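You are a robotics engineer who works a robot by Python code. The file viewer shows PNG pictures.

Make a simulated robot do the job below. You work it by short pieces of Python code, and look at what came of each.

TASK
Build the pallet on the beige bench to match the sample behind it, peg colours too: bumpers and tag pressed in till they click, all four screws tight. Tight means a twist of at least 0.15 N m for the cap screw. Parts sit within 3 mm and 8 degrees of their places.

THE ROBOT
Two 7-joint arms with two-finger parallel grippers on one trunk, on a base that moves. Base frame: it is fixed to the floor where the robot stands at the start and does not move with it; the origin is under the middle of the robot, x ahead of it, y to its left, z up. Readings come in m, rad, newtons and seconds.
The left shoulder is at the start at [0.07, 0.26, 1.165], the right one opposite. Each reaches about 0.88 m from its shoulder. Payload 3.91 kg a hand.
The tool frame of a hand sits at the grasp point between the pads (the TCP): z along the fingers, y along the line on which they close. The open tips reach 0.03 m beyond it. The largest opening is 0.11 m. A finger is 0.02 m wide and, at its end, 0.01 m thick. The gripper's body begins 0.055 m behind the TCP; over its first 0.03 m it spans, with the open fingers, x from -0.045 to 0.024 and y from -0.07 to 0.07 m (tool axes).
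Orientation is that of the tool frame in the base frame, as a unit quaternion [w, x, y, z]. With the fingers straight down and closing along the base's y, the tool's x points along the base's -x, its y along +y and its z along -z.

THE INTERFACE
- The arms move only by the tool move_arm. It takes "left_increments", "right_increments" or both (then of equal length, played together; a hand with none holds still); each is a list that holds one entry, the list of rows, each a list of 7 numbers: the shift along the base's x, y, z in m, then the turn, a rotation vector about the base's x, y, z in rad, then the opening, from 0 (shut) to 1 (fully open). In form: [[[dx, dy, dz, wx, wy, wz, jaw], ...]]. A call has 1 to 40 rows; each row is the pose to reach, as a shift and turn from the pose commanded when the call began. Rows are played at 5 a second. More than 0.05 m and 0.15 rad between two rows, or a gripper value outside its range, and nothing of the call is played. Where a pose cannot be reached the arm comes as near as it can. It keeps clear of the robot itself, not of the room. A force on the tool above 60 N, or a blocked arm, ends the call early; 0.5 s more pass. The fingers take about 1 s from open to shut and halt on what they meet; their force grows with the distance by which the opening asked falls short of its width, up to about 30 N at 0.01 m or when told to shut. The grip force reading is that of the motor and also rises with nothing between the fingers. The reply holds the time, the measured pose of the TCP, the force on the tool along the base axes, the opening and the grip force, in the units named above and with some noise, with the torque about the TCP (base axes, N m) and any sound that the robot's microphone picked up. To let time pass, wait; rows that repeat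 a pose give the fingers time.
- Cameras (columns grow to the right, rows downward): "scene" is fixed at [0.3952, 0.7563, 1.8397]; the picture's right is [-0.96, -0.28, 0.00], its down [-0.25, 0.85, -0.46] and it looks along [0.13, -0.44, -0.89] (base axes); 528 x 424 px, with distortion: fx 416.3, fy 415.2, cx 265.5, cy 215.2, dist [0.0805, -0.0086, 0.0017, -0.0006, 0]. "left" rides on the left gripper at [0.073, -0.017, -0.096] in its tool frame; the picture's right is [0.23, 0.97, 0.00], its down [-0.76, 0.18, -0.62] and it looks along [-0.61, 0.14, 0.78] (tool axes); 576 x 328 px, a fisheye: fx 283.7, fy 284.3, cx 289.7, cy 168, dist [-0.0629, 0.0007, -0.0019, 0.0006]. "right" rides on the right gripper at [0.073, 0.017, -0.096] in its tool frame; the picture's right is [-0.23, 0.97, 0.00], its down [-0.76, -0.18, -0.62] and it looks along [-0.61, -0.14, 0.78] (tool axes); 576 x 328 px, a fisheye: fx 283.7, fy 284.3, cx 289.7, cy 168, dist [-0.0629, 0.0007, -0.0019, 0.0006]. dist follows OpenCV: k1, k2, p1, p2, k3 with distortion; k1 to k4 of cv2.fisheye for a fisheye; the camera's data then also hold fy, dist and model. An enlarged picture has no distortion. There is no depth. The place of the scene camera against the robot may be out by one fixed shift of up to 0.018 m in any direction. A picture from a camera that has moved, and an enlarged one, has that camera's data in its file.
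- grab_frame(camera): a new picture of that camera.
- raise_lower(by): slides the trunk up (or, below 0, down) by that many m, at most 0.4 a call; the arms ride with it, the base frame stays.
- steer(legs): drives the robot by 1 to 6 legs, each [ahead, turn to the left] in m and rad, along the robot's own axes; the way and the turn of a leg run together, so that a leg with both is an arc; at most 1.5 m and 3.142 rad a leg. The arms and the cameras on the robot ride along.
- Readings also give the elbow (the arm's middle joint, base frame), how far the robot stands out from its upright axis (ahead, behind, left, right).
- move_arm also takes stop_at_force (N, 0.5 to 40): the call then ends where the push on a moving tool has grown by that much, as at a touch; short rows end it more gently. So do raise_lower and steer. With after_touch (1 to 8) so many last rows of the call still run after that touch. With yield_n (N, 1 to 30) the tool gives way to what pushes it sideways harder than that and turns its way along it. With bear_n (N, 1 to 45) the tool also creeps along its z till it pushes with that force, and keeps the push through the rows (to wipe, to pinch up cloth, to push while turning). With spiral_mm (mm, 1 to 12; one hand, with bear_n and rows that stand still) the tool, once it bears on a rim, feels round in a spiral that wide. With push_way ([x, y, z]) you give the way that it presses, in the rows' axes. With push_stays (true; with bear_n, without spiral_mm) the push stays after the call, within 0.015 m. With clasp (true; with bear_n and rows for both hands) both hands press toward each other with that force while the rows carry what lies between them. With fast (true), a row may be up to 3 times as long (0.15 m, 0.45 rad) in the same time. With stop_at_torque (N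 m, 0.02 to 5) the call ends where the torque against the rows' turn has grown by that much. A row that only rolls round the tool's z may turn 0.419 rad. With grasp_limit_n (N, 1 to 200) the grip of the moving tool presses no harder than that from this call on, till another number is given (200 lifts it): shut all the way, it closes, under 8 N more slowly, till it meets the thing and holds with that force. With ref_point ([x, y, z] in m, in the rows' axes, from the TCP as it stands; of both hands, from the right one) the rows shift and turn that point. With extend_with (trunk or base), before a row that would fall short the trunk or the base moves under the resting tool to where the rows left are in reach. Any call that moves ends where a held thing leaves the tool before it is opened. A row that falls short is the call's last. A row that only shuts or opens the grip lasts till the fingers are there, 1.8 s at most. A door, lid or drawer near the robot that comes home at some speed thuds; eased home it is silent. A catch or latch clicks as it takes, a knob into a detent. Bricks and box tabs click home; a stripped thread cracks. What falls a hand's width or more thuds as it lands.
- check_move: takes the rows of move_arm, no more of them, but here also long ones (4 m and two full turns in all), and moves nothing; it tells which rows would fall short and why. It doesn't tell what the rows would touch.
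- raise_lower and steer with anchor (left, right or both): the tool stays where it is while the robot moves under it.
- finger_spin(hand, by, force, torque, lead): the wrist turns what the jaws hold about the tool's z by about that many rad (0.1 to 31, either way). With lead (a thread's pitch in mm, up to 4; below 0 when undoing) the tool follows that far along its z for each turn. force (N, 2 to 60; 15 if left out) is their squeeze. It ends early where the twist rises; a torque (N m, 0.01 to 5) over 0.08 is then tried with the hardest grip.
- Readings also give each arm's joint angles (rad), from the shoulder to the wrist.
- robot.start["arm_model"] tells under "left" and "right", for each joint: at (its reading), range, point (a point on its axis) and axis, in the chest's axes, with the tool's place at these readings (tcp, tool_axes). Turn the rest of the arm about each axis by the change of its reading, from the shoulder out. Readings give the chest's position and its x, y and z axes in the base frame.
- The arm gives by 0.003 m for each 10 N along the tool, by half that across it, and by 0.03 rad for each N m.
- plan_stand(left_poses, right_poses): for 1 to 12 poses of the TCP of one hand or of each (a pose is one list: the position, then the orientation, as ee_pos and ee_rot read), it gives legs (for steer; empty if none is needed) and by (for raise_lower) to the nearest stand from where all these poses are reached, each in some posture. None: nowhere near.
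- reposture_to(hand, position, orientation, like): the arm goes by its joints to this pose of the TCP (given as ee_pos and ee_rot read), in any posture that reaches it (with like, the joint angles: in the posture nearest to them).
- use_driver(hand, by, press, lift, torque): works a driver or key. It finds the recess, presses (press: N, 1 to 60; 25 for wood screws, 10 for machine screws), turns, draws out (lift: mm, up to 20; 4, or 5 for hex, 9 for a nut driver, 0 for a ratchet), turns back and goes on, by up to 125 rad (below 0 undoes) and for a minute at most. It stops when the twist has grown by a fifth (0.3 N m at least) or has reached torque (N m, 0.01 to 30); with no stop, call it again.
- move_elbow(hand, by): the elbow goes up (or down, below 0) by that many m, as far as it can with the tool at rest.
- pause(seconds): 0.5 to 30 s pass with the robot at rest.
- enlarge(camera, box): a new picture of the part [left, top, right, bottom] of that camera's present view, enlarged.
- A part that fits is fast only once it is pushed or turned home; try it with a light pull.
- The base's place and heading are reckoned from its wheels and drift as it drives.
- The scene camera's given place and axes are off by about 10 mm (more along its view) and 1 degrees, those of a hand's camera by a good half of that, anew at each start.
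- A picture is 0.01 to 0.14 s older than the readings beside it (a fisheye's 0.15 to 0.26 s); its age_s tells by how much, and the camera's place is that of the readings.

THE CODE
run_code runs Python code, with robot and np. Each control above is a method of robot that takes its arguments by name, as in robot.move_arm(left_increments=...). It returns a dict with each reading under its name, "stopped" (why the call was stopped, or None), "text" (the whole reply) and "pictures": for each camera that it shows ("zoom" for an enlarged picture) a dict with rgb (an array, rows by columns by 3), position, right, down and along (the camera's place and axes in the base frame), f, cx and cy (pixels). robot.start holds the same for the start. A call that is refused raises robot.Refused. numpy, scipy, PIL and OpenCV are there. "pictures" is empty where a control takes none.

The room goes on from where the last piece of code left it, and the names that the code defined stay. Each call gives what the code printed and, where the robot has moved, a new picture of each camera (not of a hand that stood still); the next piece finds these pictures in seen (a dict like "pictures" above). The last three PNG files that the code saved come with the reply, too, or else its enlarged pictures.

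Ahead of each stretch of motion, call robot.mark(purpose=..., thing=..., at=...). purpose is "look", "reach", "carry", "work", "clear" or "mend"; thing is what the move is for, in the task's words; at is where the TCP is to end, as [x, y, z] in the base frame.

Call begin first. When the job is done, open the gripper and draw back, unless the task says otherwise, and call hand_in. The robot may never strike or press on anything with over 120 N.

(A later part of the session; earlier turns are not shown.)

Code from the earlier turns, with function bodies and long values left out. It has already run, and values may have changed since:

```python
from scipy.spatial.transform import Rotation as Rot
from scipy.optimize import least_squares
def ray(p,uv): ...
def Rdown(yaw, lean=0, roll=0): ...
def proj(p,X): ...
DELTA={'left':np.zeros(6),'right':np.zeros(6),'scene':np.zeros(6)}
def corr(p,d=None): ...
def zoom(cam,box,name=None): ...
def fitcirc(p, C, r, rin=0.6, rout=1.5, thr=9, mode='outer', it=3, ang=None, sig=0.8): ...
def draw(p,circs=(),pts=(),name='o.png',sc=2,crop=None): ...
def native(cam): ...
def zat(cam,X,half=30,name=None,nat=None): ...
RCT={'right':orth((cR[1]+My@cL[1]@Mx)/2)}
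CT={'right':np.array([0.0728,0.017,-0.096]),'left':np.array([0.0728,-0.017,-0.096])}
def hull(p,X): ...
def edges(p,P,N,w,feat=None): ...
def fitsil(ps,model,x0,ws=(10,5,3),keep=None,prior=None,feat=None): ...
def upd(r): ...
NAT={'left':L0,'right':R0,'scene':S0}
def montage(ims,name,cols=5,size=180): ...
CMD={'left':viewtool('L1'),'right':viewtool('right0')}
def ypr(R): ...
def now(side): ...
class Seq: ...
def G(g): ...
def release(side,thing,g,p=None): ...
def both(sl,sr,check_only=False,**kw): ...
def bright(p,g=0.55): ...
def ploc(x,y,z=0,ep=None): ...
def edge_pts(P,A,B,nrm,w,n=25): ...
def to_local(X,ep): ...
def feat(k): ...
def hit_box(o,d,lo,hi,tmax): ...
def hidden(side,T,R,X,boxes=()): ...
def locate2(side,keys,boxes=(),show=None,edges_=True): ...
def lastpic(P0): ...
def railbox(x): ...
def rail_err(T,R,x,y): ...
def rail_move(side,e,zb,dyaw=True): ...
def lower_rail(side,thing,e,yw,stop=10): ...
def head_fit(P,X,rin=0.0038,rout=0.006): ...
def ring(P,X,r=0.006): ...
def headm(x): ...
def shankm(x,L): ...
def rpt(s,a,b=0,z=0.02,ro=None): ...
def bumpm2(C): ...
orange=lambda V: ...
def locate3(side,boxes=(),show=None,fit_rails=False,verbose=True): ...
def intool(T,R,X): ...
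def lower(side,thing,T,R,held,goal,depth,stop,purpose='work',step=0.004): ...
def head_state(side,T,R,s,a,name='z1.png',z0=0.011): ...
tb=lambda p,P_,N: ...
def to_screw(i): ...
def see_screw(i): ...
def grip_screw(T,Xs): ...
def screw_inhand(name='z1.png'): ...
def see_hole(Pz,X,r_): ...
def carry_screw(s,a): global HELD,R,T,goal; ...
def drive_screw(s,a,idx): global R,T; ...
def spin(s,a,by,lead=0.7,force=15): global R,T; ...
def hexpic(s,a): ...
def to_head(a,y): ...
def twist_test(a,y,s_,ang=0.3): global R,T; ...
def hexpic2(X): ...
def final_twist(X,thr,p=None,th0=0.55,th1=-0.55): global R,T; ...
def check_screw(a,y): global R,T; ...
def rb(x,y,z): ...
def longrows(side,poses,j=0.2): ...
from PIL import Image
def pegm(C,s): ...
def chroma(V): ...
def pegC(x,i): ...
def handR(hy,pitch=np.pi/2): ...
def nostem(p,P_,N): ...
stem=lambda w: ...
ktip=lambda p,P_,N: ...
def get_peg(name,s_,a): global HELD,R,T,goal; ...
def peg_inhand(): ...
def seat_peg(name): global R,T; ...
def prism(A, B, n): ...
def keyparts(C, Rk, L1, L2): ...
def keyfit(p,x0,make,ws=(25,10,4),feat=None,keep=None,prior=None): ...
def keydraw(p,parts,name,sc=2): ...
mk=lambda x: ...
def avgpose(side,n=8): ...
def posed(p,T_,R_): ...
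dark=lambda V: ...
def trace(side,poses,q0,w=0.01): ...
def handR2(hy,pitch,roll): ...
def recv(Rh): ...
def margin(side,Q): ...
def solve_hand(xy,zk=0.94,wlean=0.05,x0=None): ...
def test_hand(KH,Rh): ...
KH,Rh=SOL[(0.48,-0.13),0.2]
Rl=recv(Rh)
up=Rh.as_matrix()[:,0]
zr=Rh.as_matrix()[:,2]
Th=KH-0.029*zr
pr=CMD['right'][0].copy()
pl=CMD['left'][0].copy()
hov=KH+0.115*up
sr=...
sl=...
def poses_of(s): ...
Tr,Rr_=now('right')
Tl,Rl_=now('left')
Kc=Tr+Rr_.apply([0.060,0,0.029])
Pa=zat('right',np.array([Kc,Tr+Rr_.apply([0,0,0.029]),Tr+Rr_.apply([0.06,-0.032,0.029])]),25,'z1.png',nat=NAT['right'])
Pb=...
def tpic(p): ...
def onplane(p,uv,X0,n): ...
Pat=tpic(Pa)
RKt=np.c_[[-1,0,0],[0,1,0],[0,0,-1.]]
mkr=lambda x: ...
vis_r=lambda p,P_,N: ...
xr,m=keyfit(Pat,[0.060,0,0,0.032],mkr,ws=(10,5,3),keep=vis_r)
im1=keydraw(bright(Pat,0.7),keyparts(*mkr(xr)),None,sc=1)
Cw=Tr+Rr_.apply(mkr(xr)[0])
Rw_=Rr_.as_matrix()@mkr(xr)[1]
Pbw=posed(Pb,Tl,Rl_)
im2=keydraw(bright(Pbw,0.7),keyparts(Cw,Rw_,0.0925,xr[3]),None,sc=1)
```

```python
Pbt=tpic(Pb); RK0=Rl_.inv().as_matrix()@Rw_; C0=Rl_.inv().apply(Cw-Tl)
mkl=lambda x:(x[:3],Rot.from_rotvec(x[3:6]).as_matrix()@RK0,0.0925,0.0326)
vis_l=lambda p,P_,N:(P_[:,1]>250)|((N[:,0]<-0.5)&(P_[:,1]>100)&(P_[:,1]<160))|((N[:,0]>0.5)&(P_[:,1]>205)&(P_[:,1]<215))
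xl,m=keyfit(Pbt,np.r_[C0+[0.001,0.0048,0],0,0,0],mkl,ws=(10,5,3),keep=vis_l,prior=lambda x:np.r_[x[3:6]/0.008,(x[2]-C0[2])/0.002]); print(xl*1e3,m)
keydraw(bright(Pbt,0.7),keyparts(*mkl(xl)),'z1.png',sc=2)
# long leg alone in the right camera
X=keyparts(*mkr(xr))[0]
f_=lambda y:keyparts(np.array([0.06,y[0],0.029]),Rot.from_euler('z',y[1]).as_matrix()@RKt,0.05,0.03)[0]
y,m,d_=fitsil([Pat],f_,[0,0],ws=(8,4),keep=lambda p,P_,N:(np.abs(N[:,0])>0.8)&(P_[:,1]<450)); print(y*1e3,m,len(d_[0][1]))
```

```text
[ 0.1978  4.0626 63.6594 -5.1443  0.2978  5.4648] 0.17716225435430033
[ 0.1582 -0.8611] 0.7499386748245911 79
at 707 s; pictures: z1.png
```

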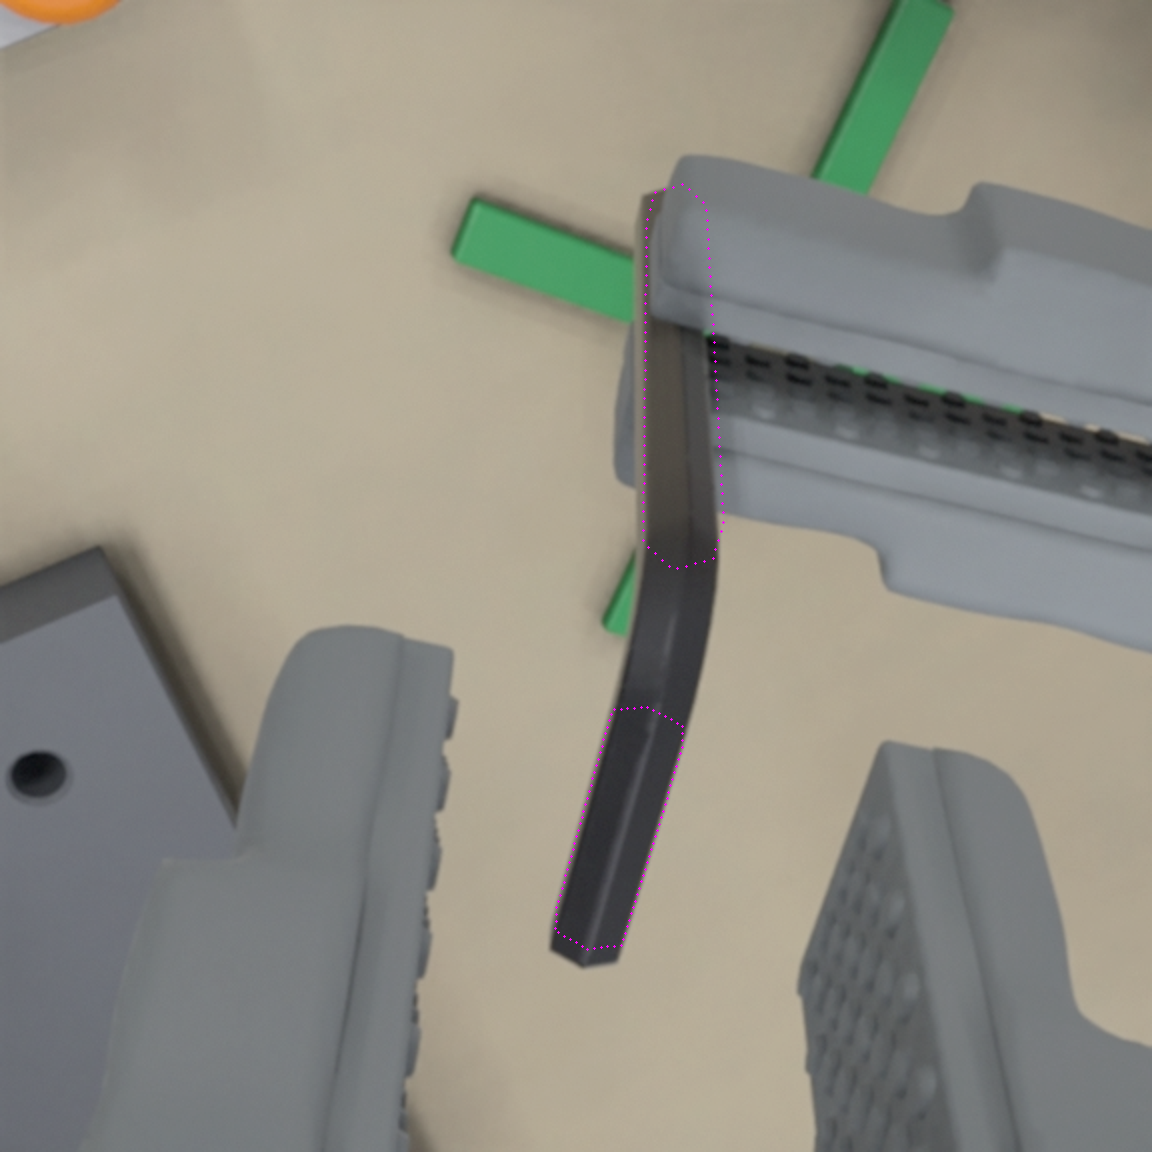

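```python
p0=CMD['left'][0].copy(); d1=Rl_.apply([0,0.0038,0.018]); d2=Rl_.apply([0,0.0038,0.052])
robot.mark(purpose='reach',thing='hex key for the screws',at=(p0+d2).tolist())
r=Seq('left').path([p0+d1,p0+d2],None,G(0.020),rad=0.008,n=6).row().row().go()
Tr,Rr_=now('right'); Tl,Rl_=now('left')
Kc=Tr+Rr_.apply([0.060,0,0.029])
Pa=zat('right',np.array([Kc,Tr+Rr_.apply([0.01,0,0.029]),Tr+Rr_.apply([0.06,-0.032,0.029]),Tr+Rr_.apply([0.06,0.015,0.01])]),25,'z1.png',nat=NAT['right'])
Pb=zat('left',np.array([Tl+Rl_.apply(v) for v in ([0,0,0.008],[0,0,0.1],[-0.032,0,0.008])]),25,'z2.png',nat=NAT['left'])
```

```text
left t 708.9 pos [0.5916, 0.2067, 1.0007] ypr [-1.7728  0.0291  0.3269] F [0.0, 0.3, -0.9] T [0.01, 0.01, 0.02] gap 0.0207 0.0 stop None ["left joints allow a turn about the tool's z of: [3.142, -2.269]"]
right now [0.6347 0.1987 0.9484] [-0.1008  1.2336  0.1103] minus cmd [-0.7194 -1.629  -0.5885] [-4.7015 -1.3554 -6.0039]
left now [0.591  0.2075 1.0021] [-1.775   0.03    0.3259] minus cmd [-0.1071  0.9128  1.9022] [-9.1475  9.1977 -4.8616]
at 709 s; pictures: scene, left, z1.png, z2.png
```

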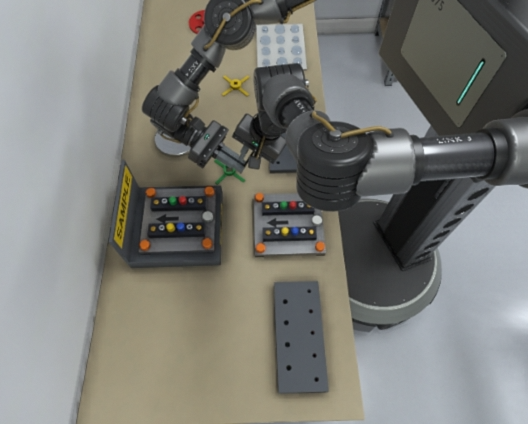

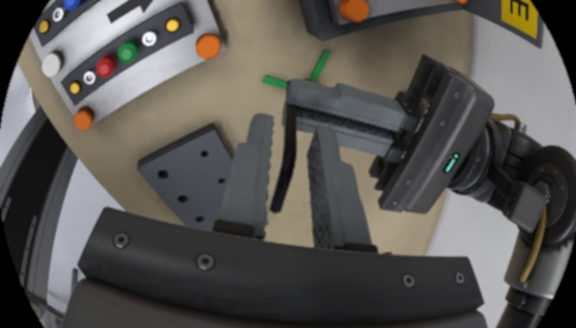

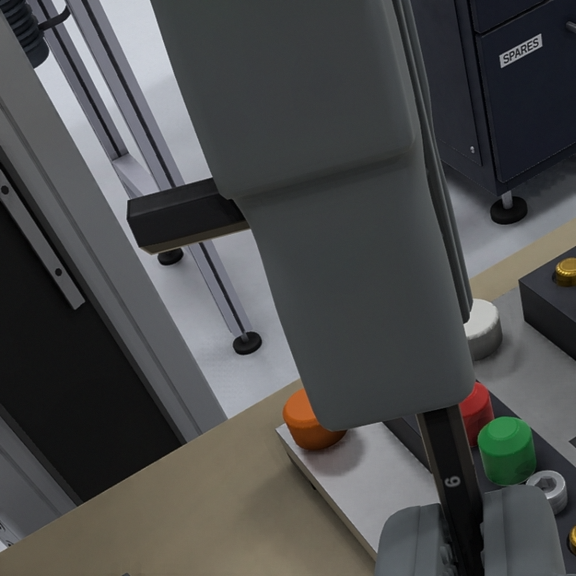

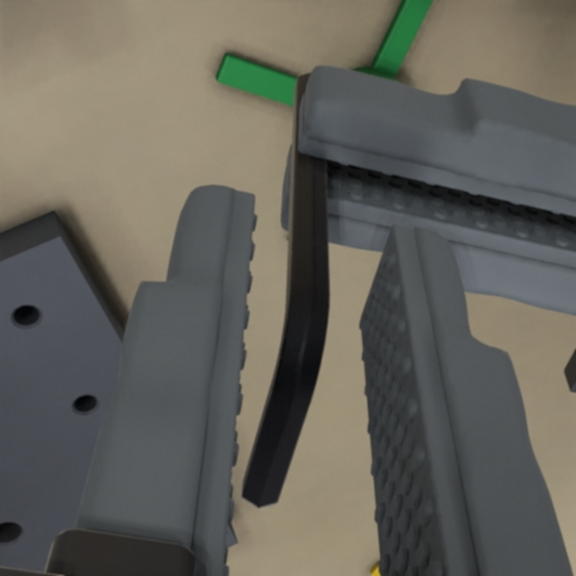

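```python
def keyfit(p,x0,make,ws=(25,10,4),feat=None,keep=None,prior=None):
    x=np.array(x0,float)
    for w in ws:
        data=[]
        for i,X in enumerate(keyparts(*make(x))):
            h=hull(p,X); Ps_=[];Ns=[]; cen=h.mean(0)
            d=proj(p,X[6:]).mean(0)-proj(p,X[:6]).mean(0); d/=np.linalg.norm(d)
            for a,b in zip(h,np.roll(h,-1,0)):
                L=np.linalg.norm(b-a)
                if L<3: continue
                n=np.array([(b-a)[1],-(b-a)[0]])/L; n*=np.sign(n@(a-cen))
                if n@d<-0.3: continue
                for t in np.linspace(0.25,0.75,3) if L<40 else np.linspace(0.05,0.95,int(L/12)): Ps_.append(a+t*(b-a)); Ns.append(n)
            P_=np.array(Ps_); N=np.array(Ns); E,ok=edges(p,P_,N,w,feat)
            if keep is not None: ok&=keep(p,P_,N)
            data.append((E[ok],N[ok]))
        def f(x):
            r=[(proj(p,X)@N.T).max(0)-(E*N).sum(1) for X,(E,N) in zip(keyparts(*make(x)),data)]
            return np.concatenate(r+([prior(x)] if prior else []))
        s=least_squares(f,x+1e-7,x_scale=1e-3,loss='soft_l1',f_scale=1.0); x=s.x
    return x,float(np.median(np.abs(s.fun))),np.sqrt(np.diag(np.linalg.pinv(s.jac.T@s.jac)))
Pbt=tpic(Pb); Cw=Tr+Rr_.apply(mkr(xr)[0]); RK0=Rl_.inv().as_matrix()@Rr_.as_matrix()@mkr(xr)[1]; C0=Rl_.inv().apply(Cw-Tl); print(C0*1e3,RK0.round(3))
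vis_l=lambda p,P_,N:(P_[:,1]>255)|((N[:,0]<0.2)&(P_[:,1]<140)&(P_[:,0]<306))
xl,m,sd=keyfit(Pbt,np.r_[0,0,0.007,0,0,0],mkl,ws=(12,6,3),keep=vis_l,prior=lambda x:x[3:6]/0.006); print(xl*1e3,m,sd*1e3)
im2=keydraw(bright(Pbt,0.7),keyparts(*mkl(xl)),None,sc=1)
# left finger seen by the right camera: its near outer face lies at about z=0.029-0.0103-0.010 in the right tool frame
Pat=tpic(Pa); zf=0.029-0.0103-0.009
pts=[onplane(Pat,uv,np.array([0,0,zf]),np.array([0,0,1.])) for uv in ([256,250],[300,385],[436,230],[466,370],[380,422])]; print(np.array(pts).round(4))
im1=keydraw(bright(Pat,0.7),keyparts(*mkr(xr)),None,sc=1); montage([im1,im2],'z1.png',2,800)
```

```text
[-1.4221 -4.5552  5.4848] [[ 0.007  1.    -0.003]
 [ 0.009  0.003  1.   ]
 [ 1.    -0.007 -0.009]]
[ 0.2021 -0.7289  7.8599  0.8348  4.9971  7.2659] 0.5013150116990346 [0.5919 0.1286 0.4458 1.6598 5.0483 3.2085]
[[ 0.057  -0.0128  0.0097]
 [ 0.0407 -0.0135  0.0097]
 [ 0.0542  0.008   0.0097]
 [ 0.0377  0.0076  0.0097]
 [ 0.0336 -0.005   0.0097]]
at 709 s; pictures: z1.png
```

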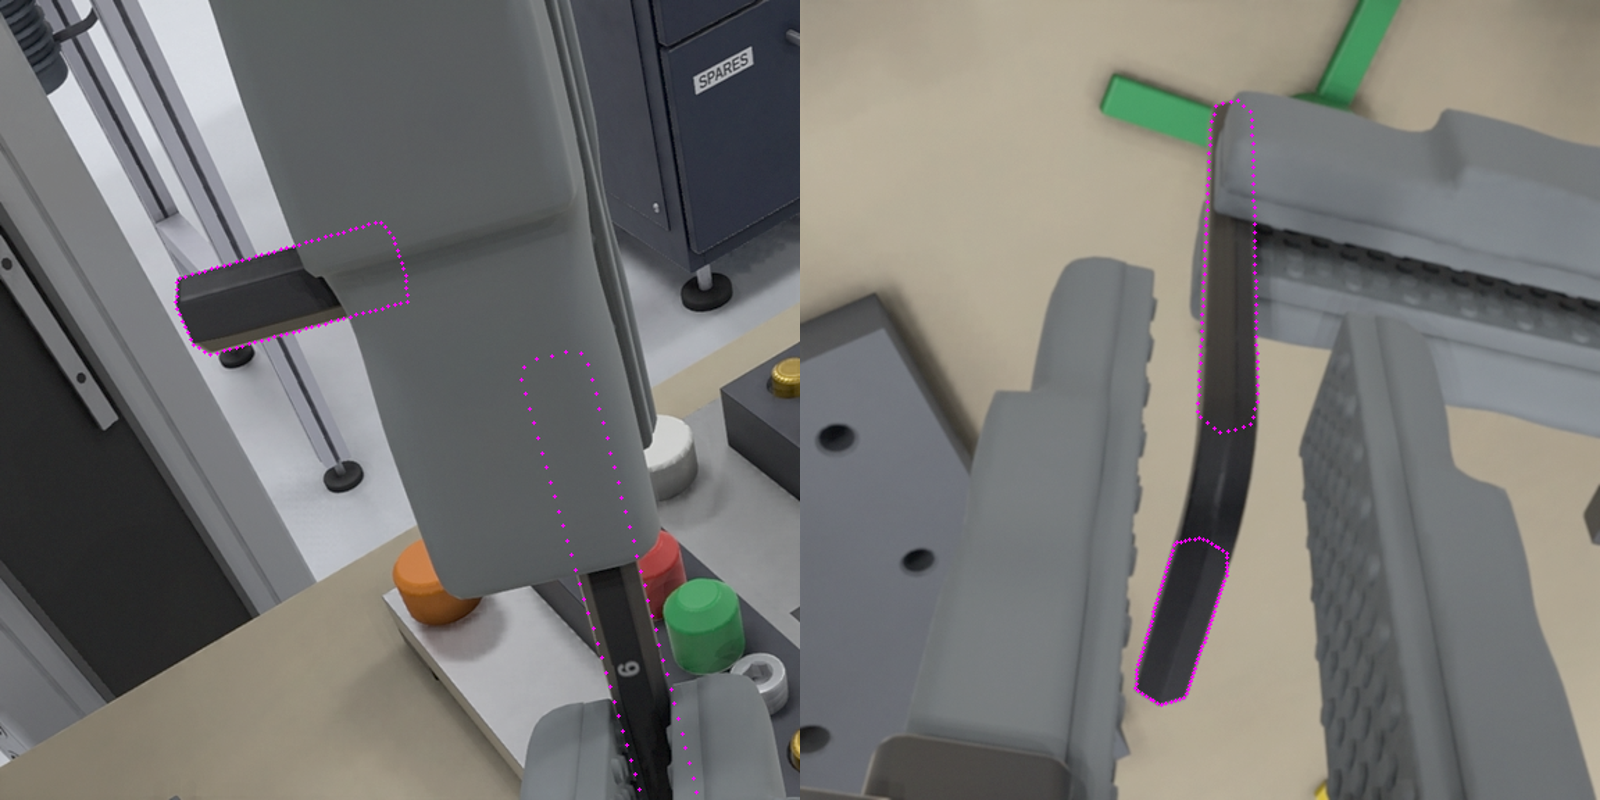

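```python
Pc=zoom('right',[205,0,325,120]); Pct=tpic(Pc)
Image.fromarray(bright(Pc,0.7)['rgb']).resize((1152,1152),Image.BICUBIC).save('z1.png'); print(Pc['rgb'].shape)
Pd=zoom('left',[255,60,375,180]); Pdt=tpic(Pd)
Image.fromarray(bright(Pd,0.7)['rgb']).resize((1152,1152),Image.BICUBIC).save('z2.png')
print(DELTA,Pct['position'],Pdt['position'])
```

```text
(576, 576, 3)
{'left': array([-0.0014, -0.0043, -0.0017, -0.0053,  0.0034, -0.0012]), 'right': array([-0.0007, -0.0017, -0.0023,  0.0028, -0.0022,  0.0019]), 'scene': array([-0.0038,  0.0119,  0.0177,  0.0012,  0.0027,  0.0138])} [ 0.0756  0.017  -0.0967] [ 0.0769 -0.0193 -0.0947]
at 709 s; pictures: z1.png, z2.png
```

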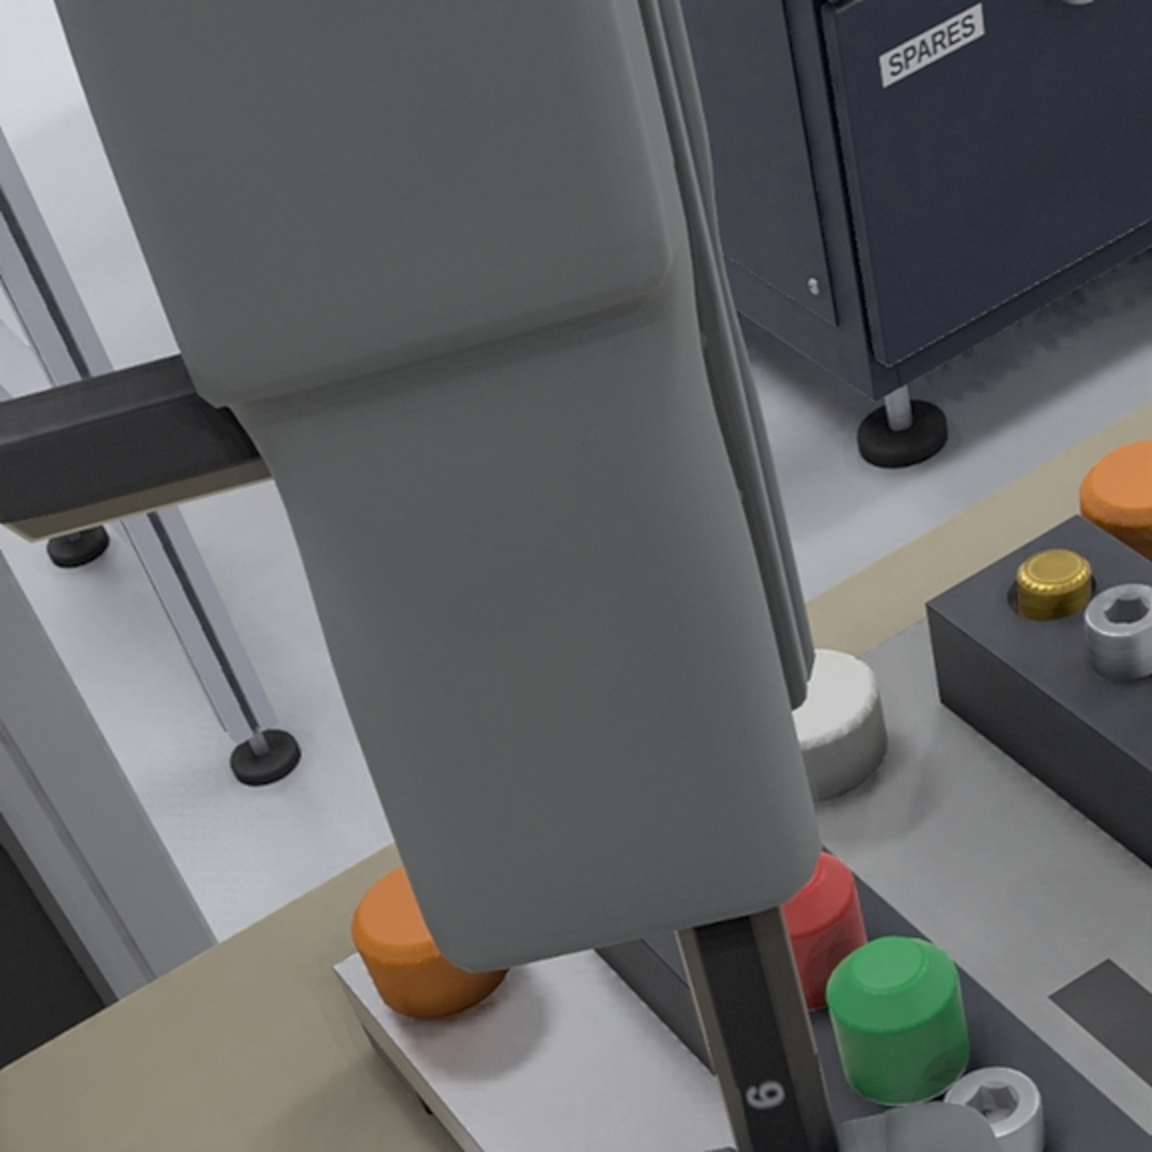

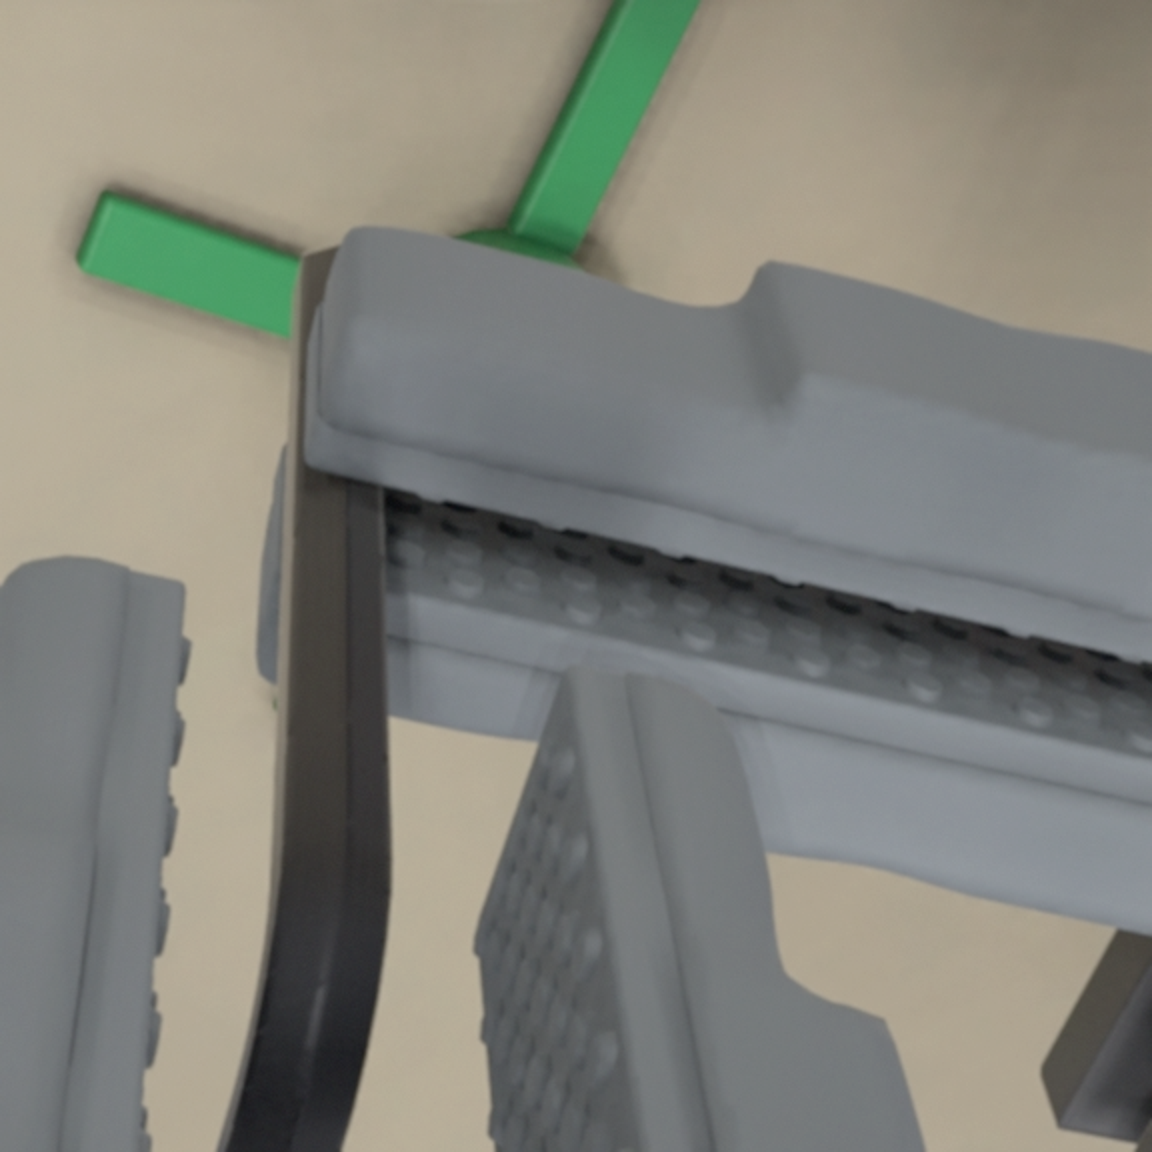

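```python
ey=np.array([0,1.,0]); ez=np.array([0,0,1.]); gl=0.0207/2
for g_ in (gl,gl+0.0005):
    print('own pad, +y finger',[ (onplane(Pdt,np.array(uv)/2-0.25,g_*ey,ey)*1e3).round(1) for uv in ([566,672],[474,950],[648,1150],[493,1140])])
    print('own pad, -y finger',[ (onplane(Pdt,np.array(uv)/2-0.25,-g_*ey,ey)*1e3).round(1) for uv in ([185,583],[137,1150])])
# left finger in the right camera
for nm,zf,uvs in (('short-leg side',0.0107,([290,520],[350,722],[420,925])),('other side',0.0187,([700,340],[750,545],[817,835])),('far finger',0.0394,([716,220],[765,420],[815,660])),('tip',0.0107,([520,966],[740,912]))):
    print(nm,[(onplane(Pct,np.array(uv)/2-0.25,zf*ez,ez)*1e3).round(1) for uv in uvs])
print('key',[(onplane(Pct,np.array(uv)/2-0.25,0.029*ez,ez)*1e3).round(1) for uv in ([677,932],[780,908],[735,1140],[838,1140])])
Pe=zoom('right',[235,85,355,205]); Pet=tpic(Pe); Image.fromarray(bright(Pe,0.7)['rgb']).resize((1152,1152),Image.BICUBIC).save('z1.png')
```

```text
own pad, +y finger [array([11.1, 10.4, 26.4]), array([-8.2, 10.4, 25.7]), array([ 12.1,  10.4, -15. ]), array([-7.6, 10.4,  7.6])]
own pad, -y finger [array([  2.6, -10.4,  43.2]), array([  3. , -10.4, -10.4])]
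own pad, +y finger [array([10. , 10.9, 28.5]), array([-9.7, 10.9, 27.8]), array([ 11. ,  10.9, -13.7]), array([-9.1, 10.9,  9.4])]
own pad, -y finger [array([  6.8, -10.8,  35.5]), array([  7.1, -10.8, -15.1])]
short-leg side [array([ 57.2, -12.8,  10.7]), array([ 47.6, -13.4,  10.7]), array([ 36.7, -13.6,  10.7])]
other side [array([58.9,  7.7, 18.7]), array([49.3,  7.7, 18.7]), array([33.6,  7.6, 18.7])]
far finger [array([61.4,  8.4, 39.4]), array([51. ,  8.6, 39.4]), array([37. ,  8.4, 39.4])]
tip [array([33.2, -9.1, 10.7]), array([33.4,  3.3, 10.7])]
key [array([25.8, -3.2, 29. ]), array([25.9,  3.5, 29. ]), array([10.8, -3.3, 29. ]), array([ 9.2,  3.4, 29. ])]
at 709 s; pictures: z1.png
```

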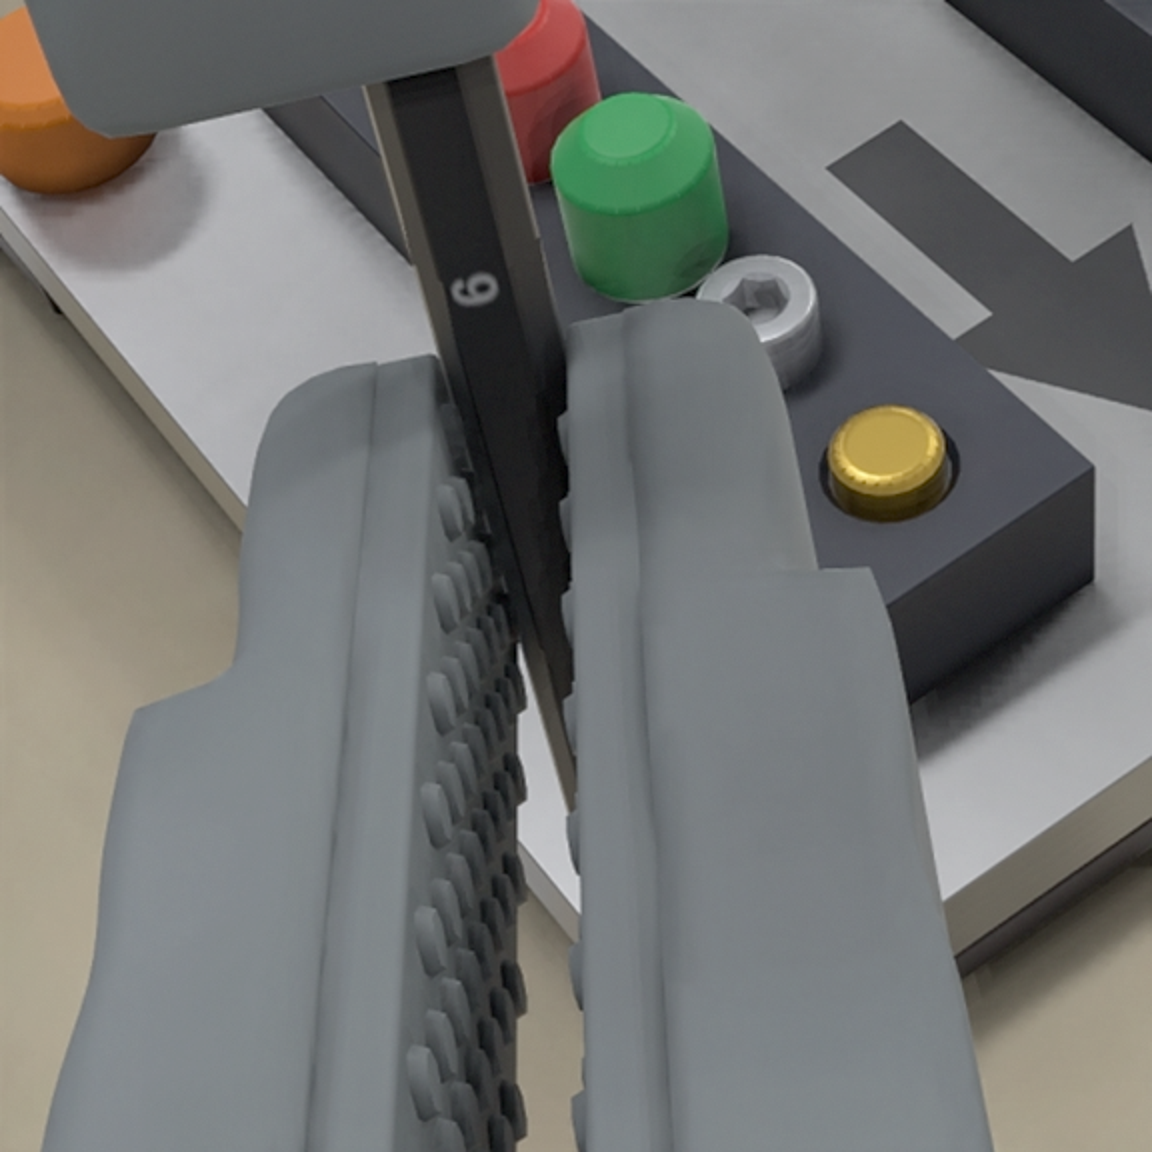

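```python
p0=CMD['left'][0].copy(); d2=Rl_.apply([0.0012,-0.0007,0.006])
robot.mark(purpose='reach',thing='hex key for the screws',at=(p0+d2).tolist())
r=Seq('left').row(p0+0.6*d2).row(p0+d2).row(j=0).row().go(); print(r['right_contact_force'],r['right_torque'],r['right_finger_gap'])
Tr,Rr_=now('right'); Tl,Rl_=now('left')
HO=dict(pl=CMD['left'][0].copy(),Rl=CMD['left'][1],pr=CMD['right'][0].copy(),Rr=CMD['right'][1],Tl=Tl,Rl_=Rl_,Tr=Tr,Rr_=Rr_)
Pa=zoom('right',[175,0,355,180],'z1.png'); Pb=zoom('left',[205,60,375,230],'z2.png'); HO.update(Pa=Pa,Pb=Pb)
```

```text
left t 710.5 pos [0.5923, 0.2075, 0.9954] ypr [-1.7731  0.0357  0.3348] F [0.5, -0.1, -0.3] T [0.03, 0.01, -0.03] gap 0.0056 29.9 stop None ["left joints allow a turn about the tool's z of: [3.142, -2.269]"]
[0.9, 0.0, -0.9] [0.08, 0.0, 0.01] 0.0056
right now [0.6347 0.1987 0.9485] [-0.1009  1.2335  0.1102] minus cmd [-0.7112 -1.6306 -0.494 ] [-4.7436 -1.4366 -6.0435]
left now [0.593  0.2088 0.9965] [-1.7738  0.0344  0.3323] minus cmd [0.393  1.1183 2.2653] [-6.09    1.9749 -3.8908]
at 711 s; pictures: scene, left, z1.png, z2.png
```

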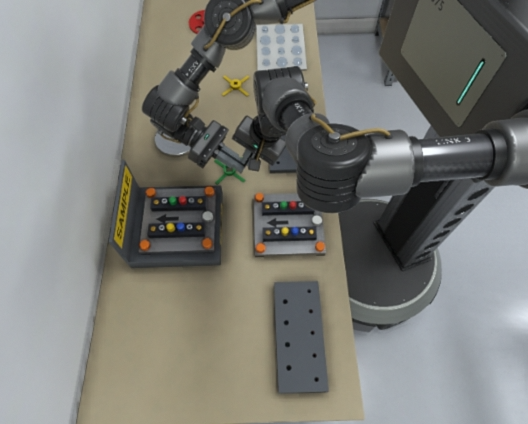

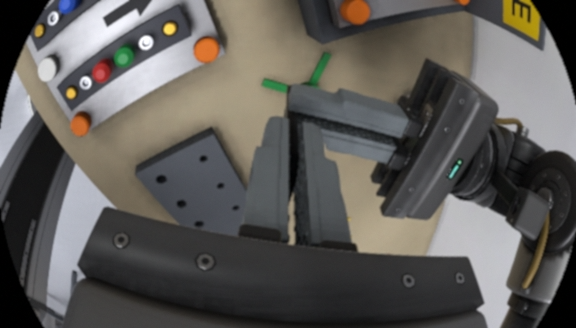

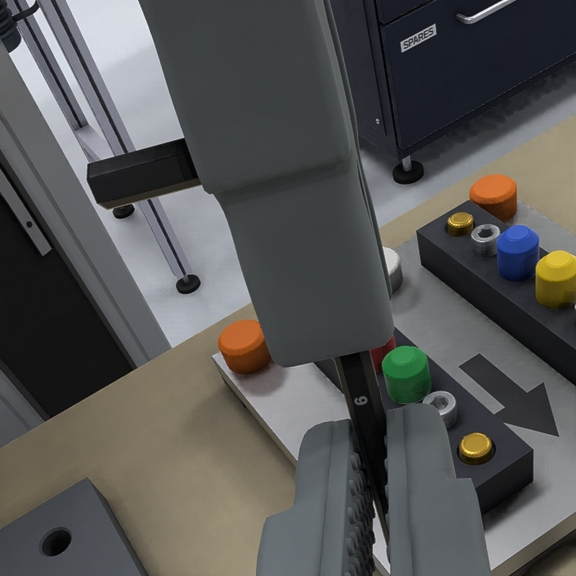

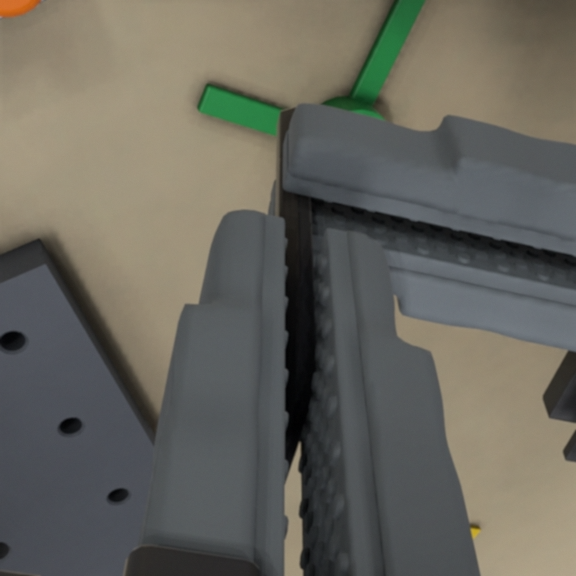

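```python
release('right','hex key for the screws',0.022)
RKY=Rdown(0.01-2*np.pi/3); SC4={'FR':rpt('R',0.034),'NR':rpt('R',-0.034),'NL':rpt('L',-0.034),'FL':rpt('L',0.034)}
SC4={k:v+[0,0,0.008] for k,v in SC4.items()}; KL=0.0945; TC=np.array([-0.0005,-0.0008,0.002])
p0=CMD['left'][0].copy(); tg=SC4['FR']+[0,0,KL+0.008]-TC
s=Seq('left').path([p0+0.03*zr,tg+[0,0,0.028],tg],RKY,rad=0.012,n=10,rw=(0.15,0.85)).row().row()
for b,Rb in poses_of(s): print((b+Rb.apply([0,0,KL])).round(3),(Rr_.inv().apply(b+Rb.apply([0,0,0.06])-Tr)*1e3).round(0))
robot.mark(purpose='carry',thing='hex key for the screws',at=tg.tolist())
r=s.go(); print(r['left_joint angles'])
KEYBOX=[((-0.004,-0.004,-0.095),(0.004,0.004,0.0))]
T,R=locate3('left',KEYBOX,fit_rails=False)
Pz=zat('left',np.array([T+R.apply([0,0,0.07]),SC4['FR']]),25,'z1.png',nat=NAT['left'])
```

```text
right t 711.3 pos [0.6362, 0.2015, 0.9481] ypr [-0.1014  1.2342  0.1098] F [0.1, -0.4, -1.1] T [0.01, 0.02, 0.0] gap 0.0219 0.1 stop None ["right joints allow a turn about the tool's z of: [0.349, -6.283]"]
[0.621 0.206 0.904] [-3.  2. 29.]
[0.613 0.207 0.901] [-3.  2. 37.]
[0.598 0.21  0.896] [-2.  2. 52.]
[0.58  0.215 0.891] [-1.  3. 70.]
[0.559 0.223 0.887] [ 2.  8. 89.]
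[0.539 0.232 0.883] [  5.  12. 109.]
[0.523 0.239 0.876] [  3.  16. 126.]
[0.518 0.241 0.864] [ -8.  16. 133.]
[0.518 0.241 0.855] [-15.  15. 136.]
[0.518 0.241 0.852] [-18.  15. 137.]
[0.518 0.241 0.852] [-18.  15. 137.]
[0.518 0.241 0.852] [-18.  15. 137.]
left t 713.8 pos [0.5166, 0.2402, 0.9489] ypr [-2.081  -0.0042 -0.0048] F [-0.5, 0.2, -1.0] T [-0.01, 0.02, -0.02] gap 0.0056 29.8 stop None ["left joints allow a turn about the tool's z of: [3.84, -2.443]"]
[1.567, -0.162, -1.969, 1.59, -1.171, -0.007, 0.585]
left holes [] edges [('L', -1, -0.2), ('L', -1, -0.1), ('L', -1, 0.0), ('L', 1, -0.0), ('L', 1, 0.2), ('R', -1, -0.1), ('R', -1, -0.1), ('R', -1, -0.1)] bumpers [('bFR', 0.06, 0.08), ('bNL', 0.07, 0.08), ('bNR', 0.05, 0.09)]
  rails [ 0.1001  0.7696 -1.0727  0.15    0.0734  0.5798] sd [0.15   0.1148 1.7101 0.15   0.1113 1.6025]
  true [0.5163 0.2398 0.9481] [-2.0822 -0.0056 -0.0031] n [-1.2115 -1.5042 -1.8217  1.0515  0.3513  1.6633] sd [0.3261 0.2835 0.2506 1.8819 2.1345 1.0474] true-cmd [-1.2929 -1.1626  1.3932]
at 714 s; pictures: scene, right, left, z1.png
```

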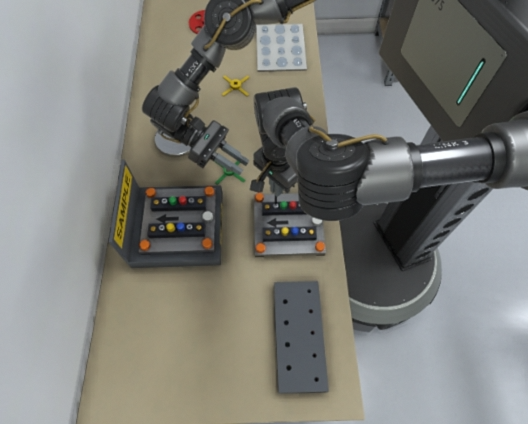

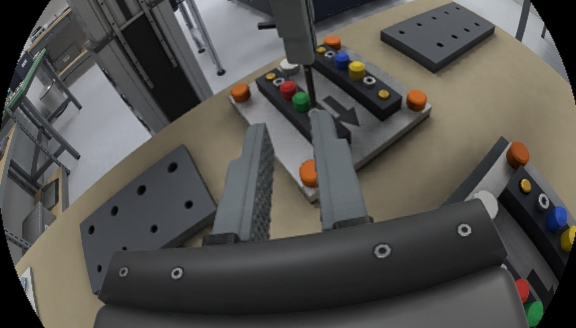

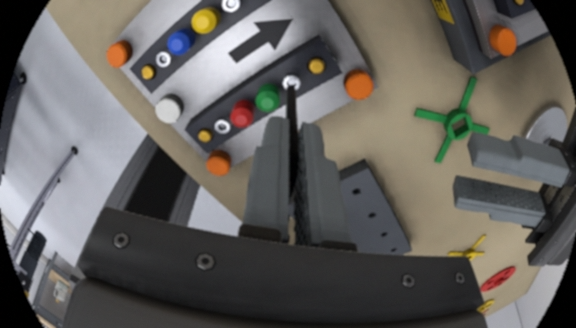

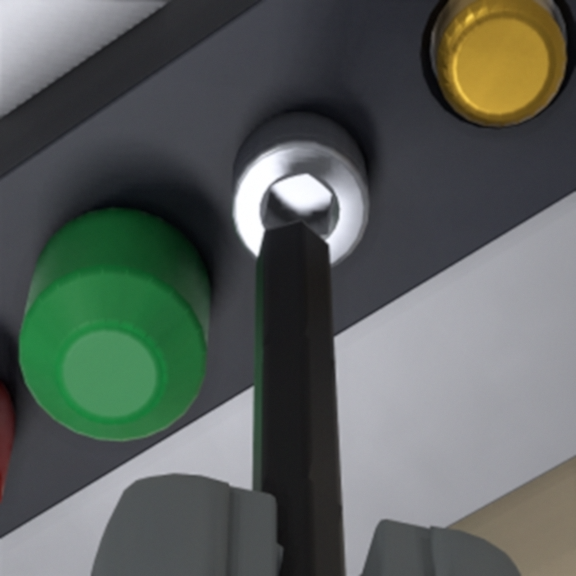

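```python
Py=zat('right',np.array([SC4['FR']+[0,0,0.035],SC4['FR']]),22,nat=native('right'))
Pyw=corr(Py); draw(bright(Pyw,0.7),[(SC4['FR'],0.006),(rpt('R',0.0125)+[0,0,0.018],0.005)],[SC4['FR']+[0,0,0.008]],'z2.png',sc=2)
Pzt=tpic(Pz)
tipm=lambda y:prism(np.array([y[0],y[1],0.06]),np.array([y[0],y[1],y[2]]),np.array([0,1.,0]))
for z_ in (0.092,0.0945,0.097):
    y,m,d_=fitsil([Pzt],lambda y:tipm([y[0],y[1],z_]),[0,0],ws=(12,6,3),keep=lambda p,P_,N:(P_[:,1]<400)&(N[:,1]<0.3)); print(z_,y*1e3,m,(T+R.apply([y[0],y[1],z_])-SC4['FR'])*1e3)
Pw=lastpic(Pz); f=fitcirc(Pw,SC4['FR'],0.006,0.85,1.15,thr=3,ang=ypr(R)[0]+np.pi+np.linspace(-1.6,1.6,60),mode='max'); print((f['C']-SC4['FR'])*1e3,f['r'],f['mad'])
draw(bright(Pw,0.7),[(SC4['FR'],0.006)],[SC4['FR']],'z1.png',sc=2);
```

```text
0.092 [0.5738 0.1827] 0.25209239647256254 [-0.8522 -0.2621  9.8913]
0.0945 [-0.372  0.426] 0.28943014891228813 [-1.1165 -1.2144  7.3959]
0.097 [-1.0203  0.5928] 0.5099973431942999 [-1.3018 -1.8698  4.8991]
[0.1345 0.4283 0.    ] 0.005970987403260685 5.0115423030475115e-05
at 714 s; pictures: z2.png, z1.png
```

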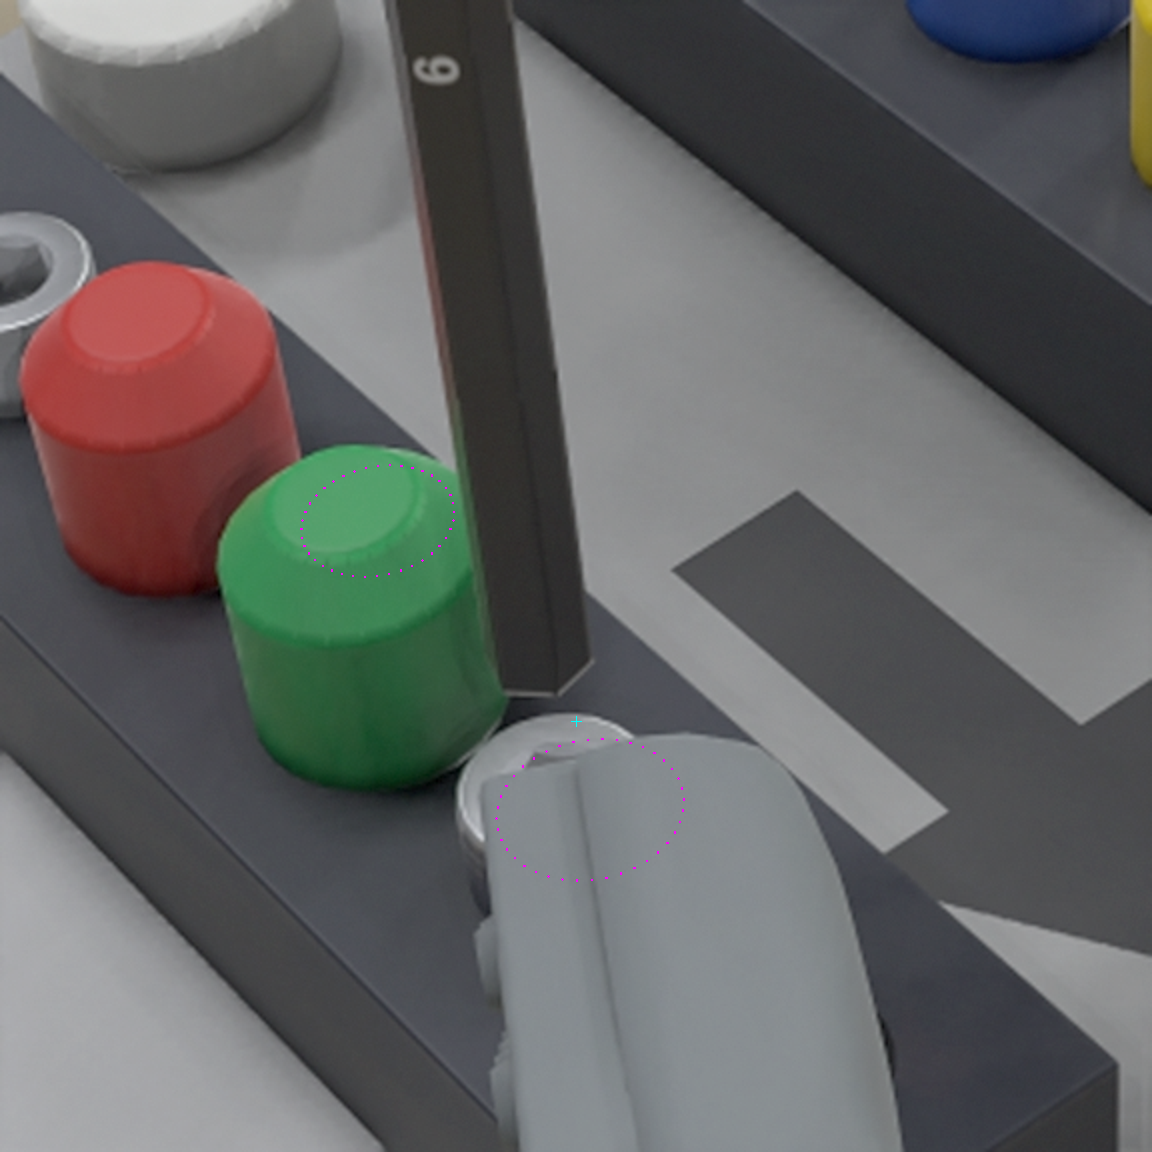

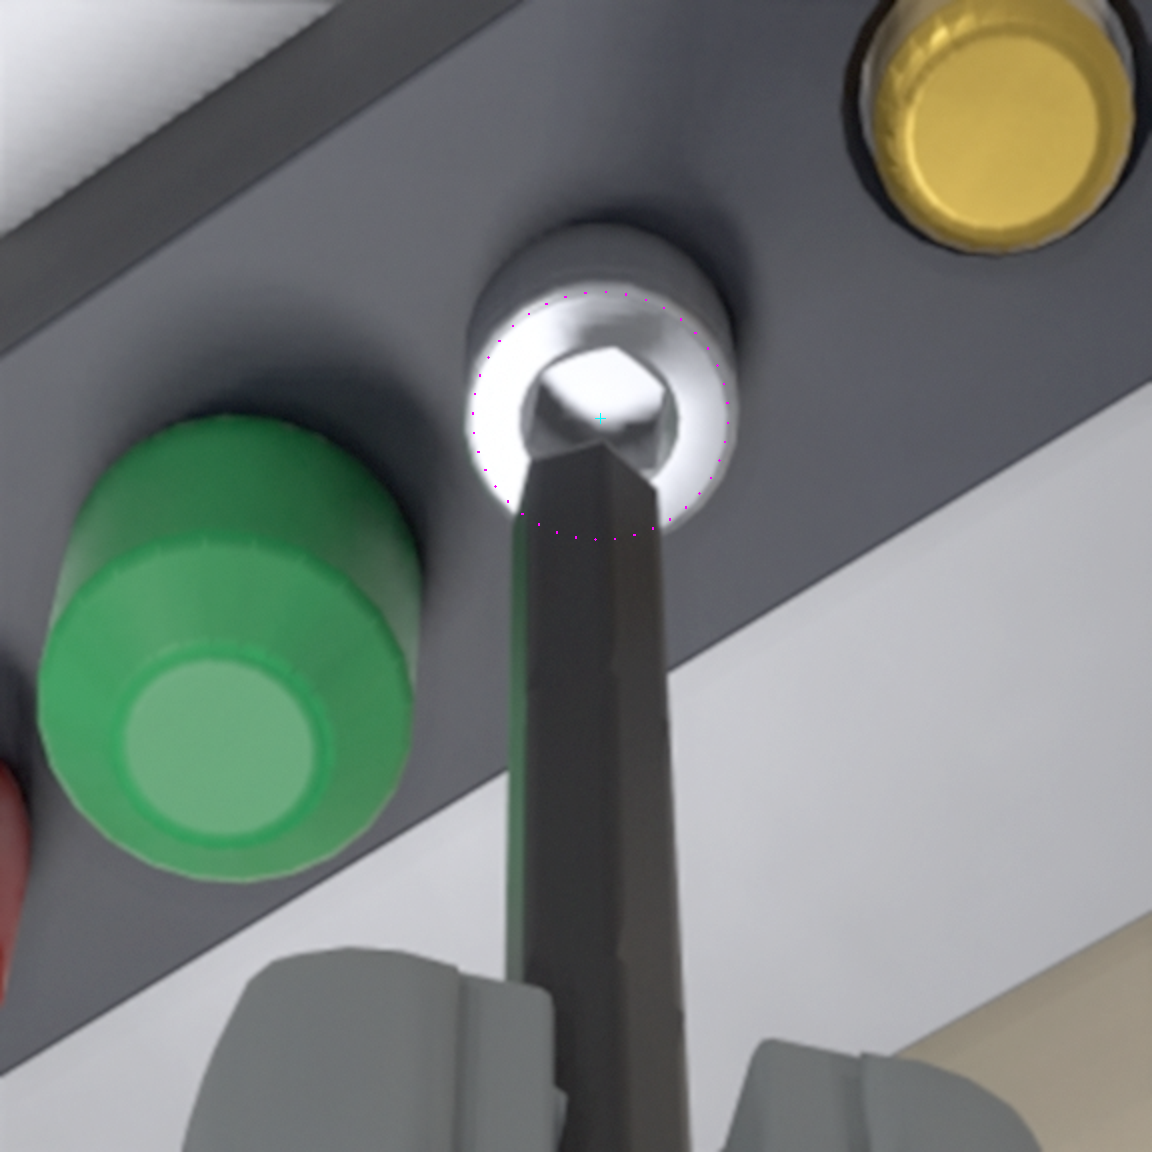

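```python
KT=np.array([0.0007,0.00015,0.0915]); hexF0=Pw
p0=CMD['left'][0].copy(); p=p0+[0.0009,0.0005,-0.0055]
robot.mark(purpose='work',thing='cap screw',at=(p-[0,0,0.009]).tolist())
r=Seq('left').row(p0+[0.0009,0.0005,-0.003]).row(p).go()
r=upd(robot.use_driver(hand='left',by=1.5,press=10,lift=5,torque=0.25)); print(r['text'])
T,R=locate3('left',KEYBOX,fit_rails=False,verbose=False); print('tip',(T+R.apply(KT)-SC4['FR'])*1e3)
Pz=zat('left',np.array([T+R.apply([0,0,0.07]),SC4['FR']]),25,'z1.png',nat=NAT['left'])
Py=zat('right',np.array([SC4['FR']+[0,0,0.07],SC4['FR']]),22,'z2.png',nat=native('right'))
```

```text
left t 714.5 pos [0.5178, 0.2411, 0.9432] ypr [-2.081  -0.0042 -0.0048] F [0.1, 1.1, -0.2] T [-0.03, 0.0, -0.03] gap 0.0056 30.0 stop None ["left joints allow a turn about the tool's z of: [3.84, -2.443]"]
time: 732.4
left_ee_pos: [0.518, 0.2421, 0.9322]
left_ee_rot: [0.005, 0.882, 0.47, -0.025]
left_contact_force: [-1.1, -0.8, 0.1]
left_torque: [-0.09, 0.11, 0.08]
left_finger_gap: 0.0057
left_finger_force: 30.1
left_joint angles: [1.532, -0.166, -1.983, 1.517, -1.157, 0.033, 0.442]
left_elbow: [0.3928, 0.4167, 1.293]
right_ee_pos: [0.636, 0.2018, 0.9484]
right_ee_rot: [-0.574, 0.073, 0.812, 0.074]
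right_contact_force: [0.1, -0.1, -0.1]
right_torque: [-0.01, 0.02, 0.06]
right_finger_gap: 0.0219
right_finger_force: 0.1
right_joint angles: [1.319, 0.202, -2.218, 0.7, -1.215, 1.562, 2.789]
right_elbow: [0.6799, 0.0292, 1.2094]
trunk travel left (down, up): [-0.83, 0.11]
robot x, y, heading: [0.15, 0.0135, 0.655]
stands out: [0.674, 0.284, 0.326, 0.392]
chest position: [0.1492, 0.0169, 1.319]
chest axes: [[0.7938, 0.6082, -0.0002], [-0.6082, 0.7938, -0.0002], [0.0, 0.0003, 1.0]]
turned: 0.07
stopped: the grip bears no more twist
  true [0.5189 0.2405 0.9326] [-2.1731 -0.0444 -0.0186] n [ -1.8956  -1.6628  -1.1874   6.0172   0.2632 -10.3038] sd [0.2878 0.3182 0.2551 2.2754 2.1137 1.1212] true-cmd [ 0.4168 -0.9715 -8.6448]
tip [-1.3617 -1.5621 -5.0728]
at 732 s; pictures: scene, left, z1.png, z2.png
```

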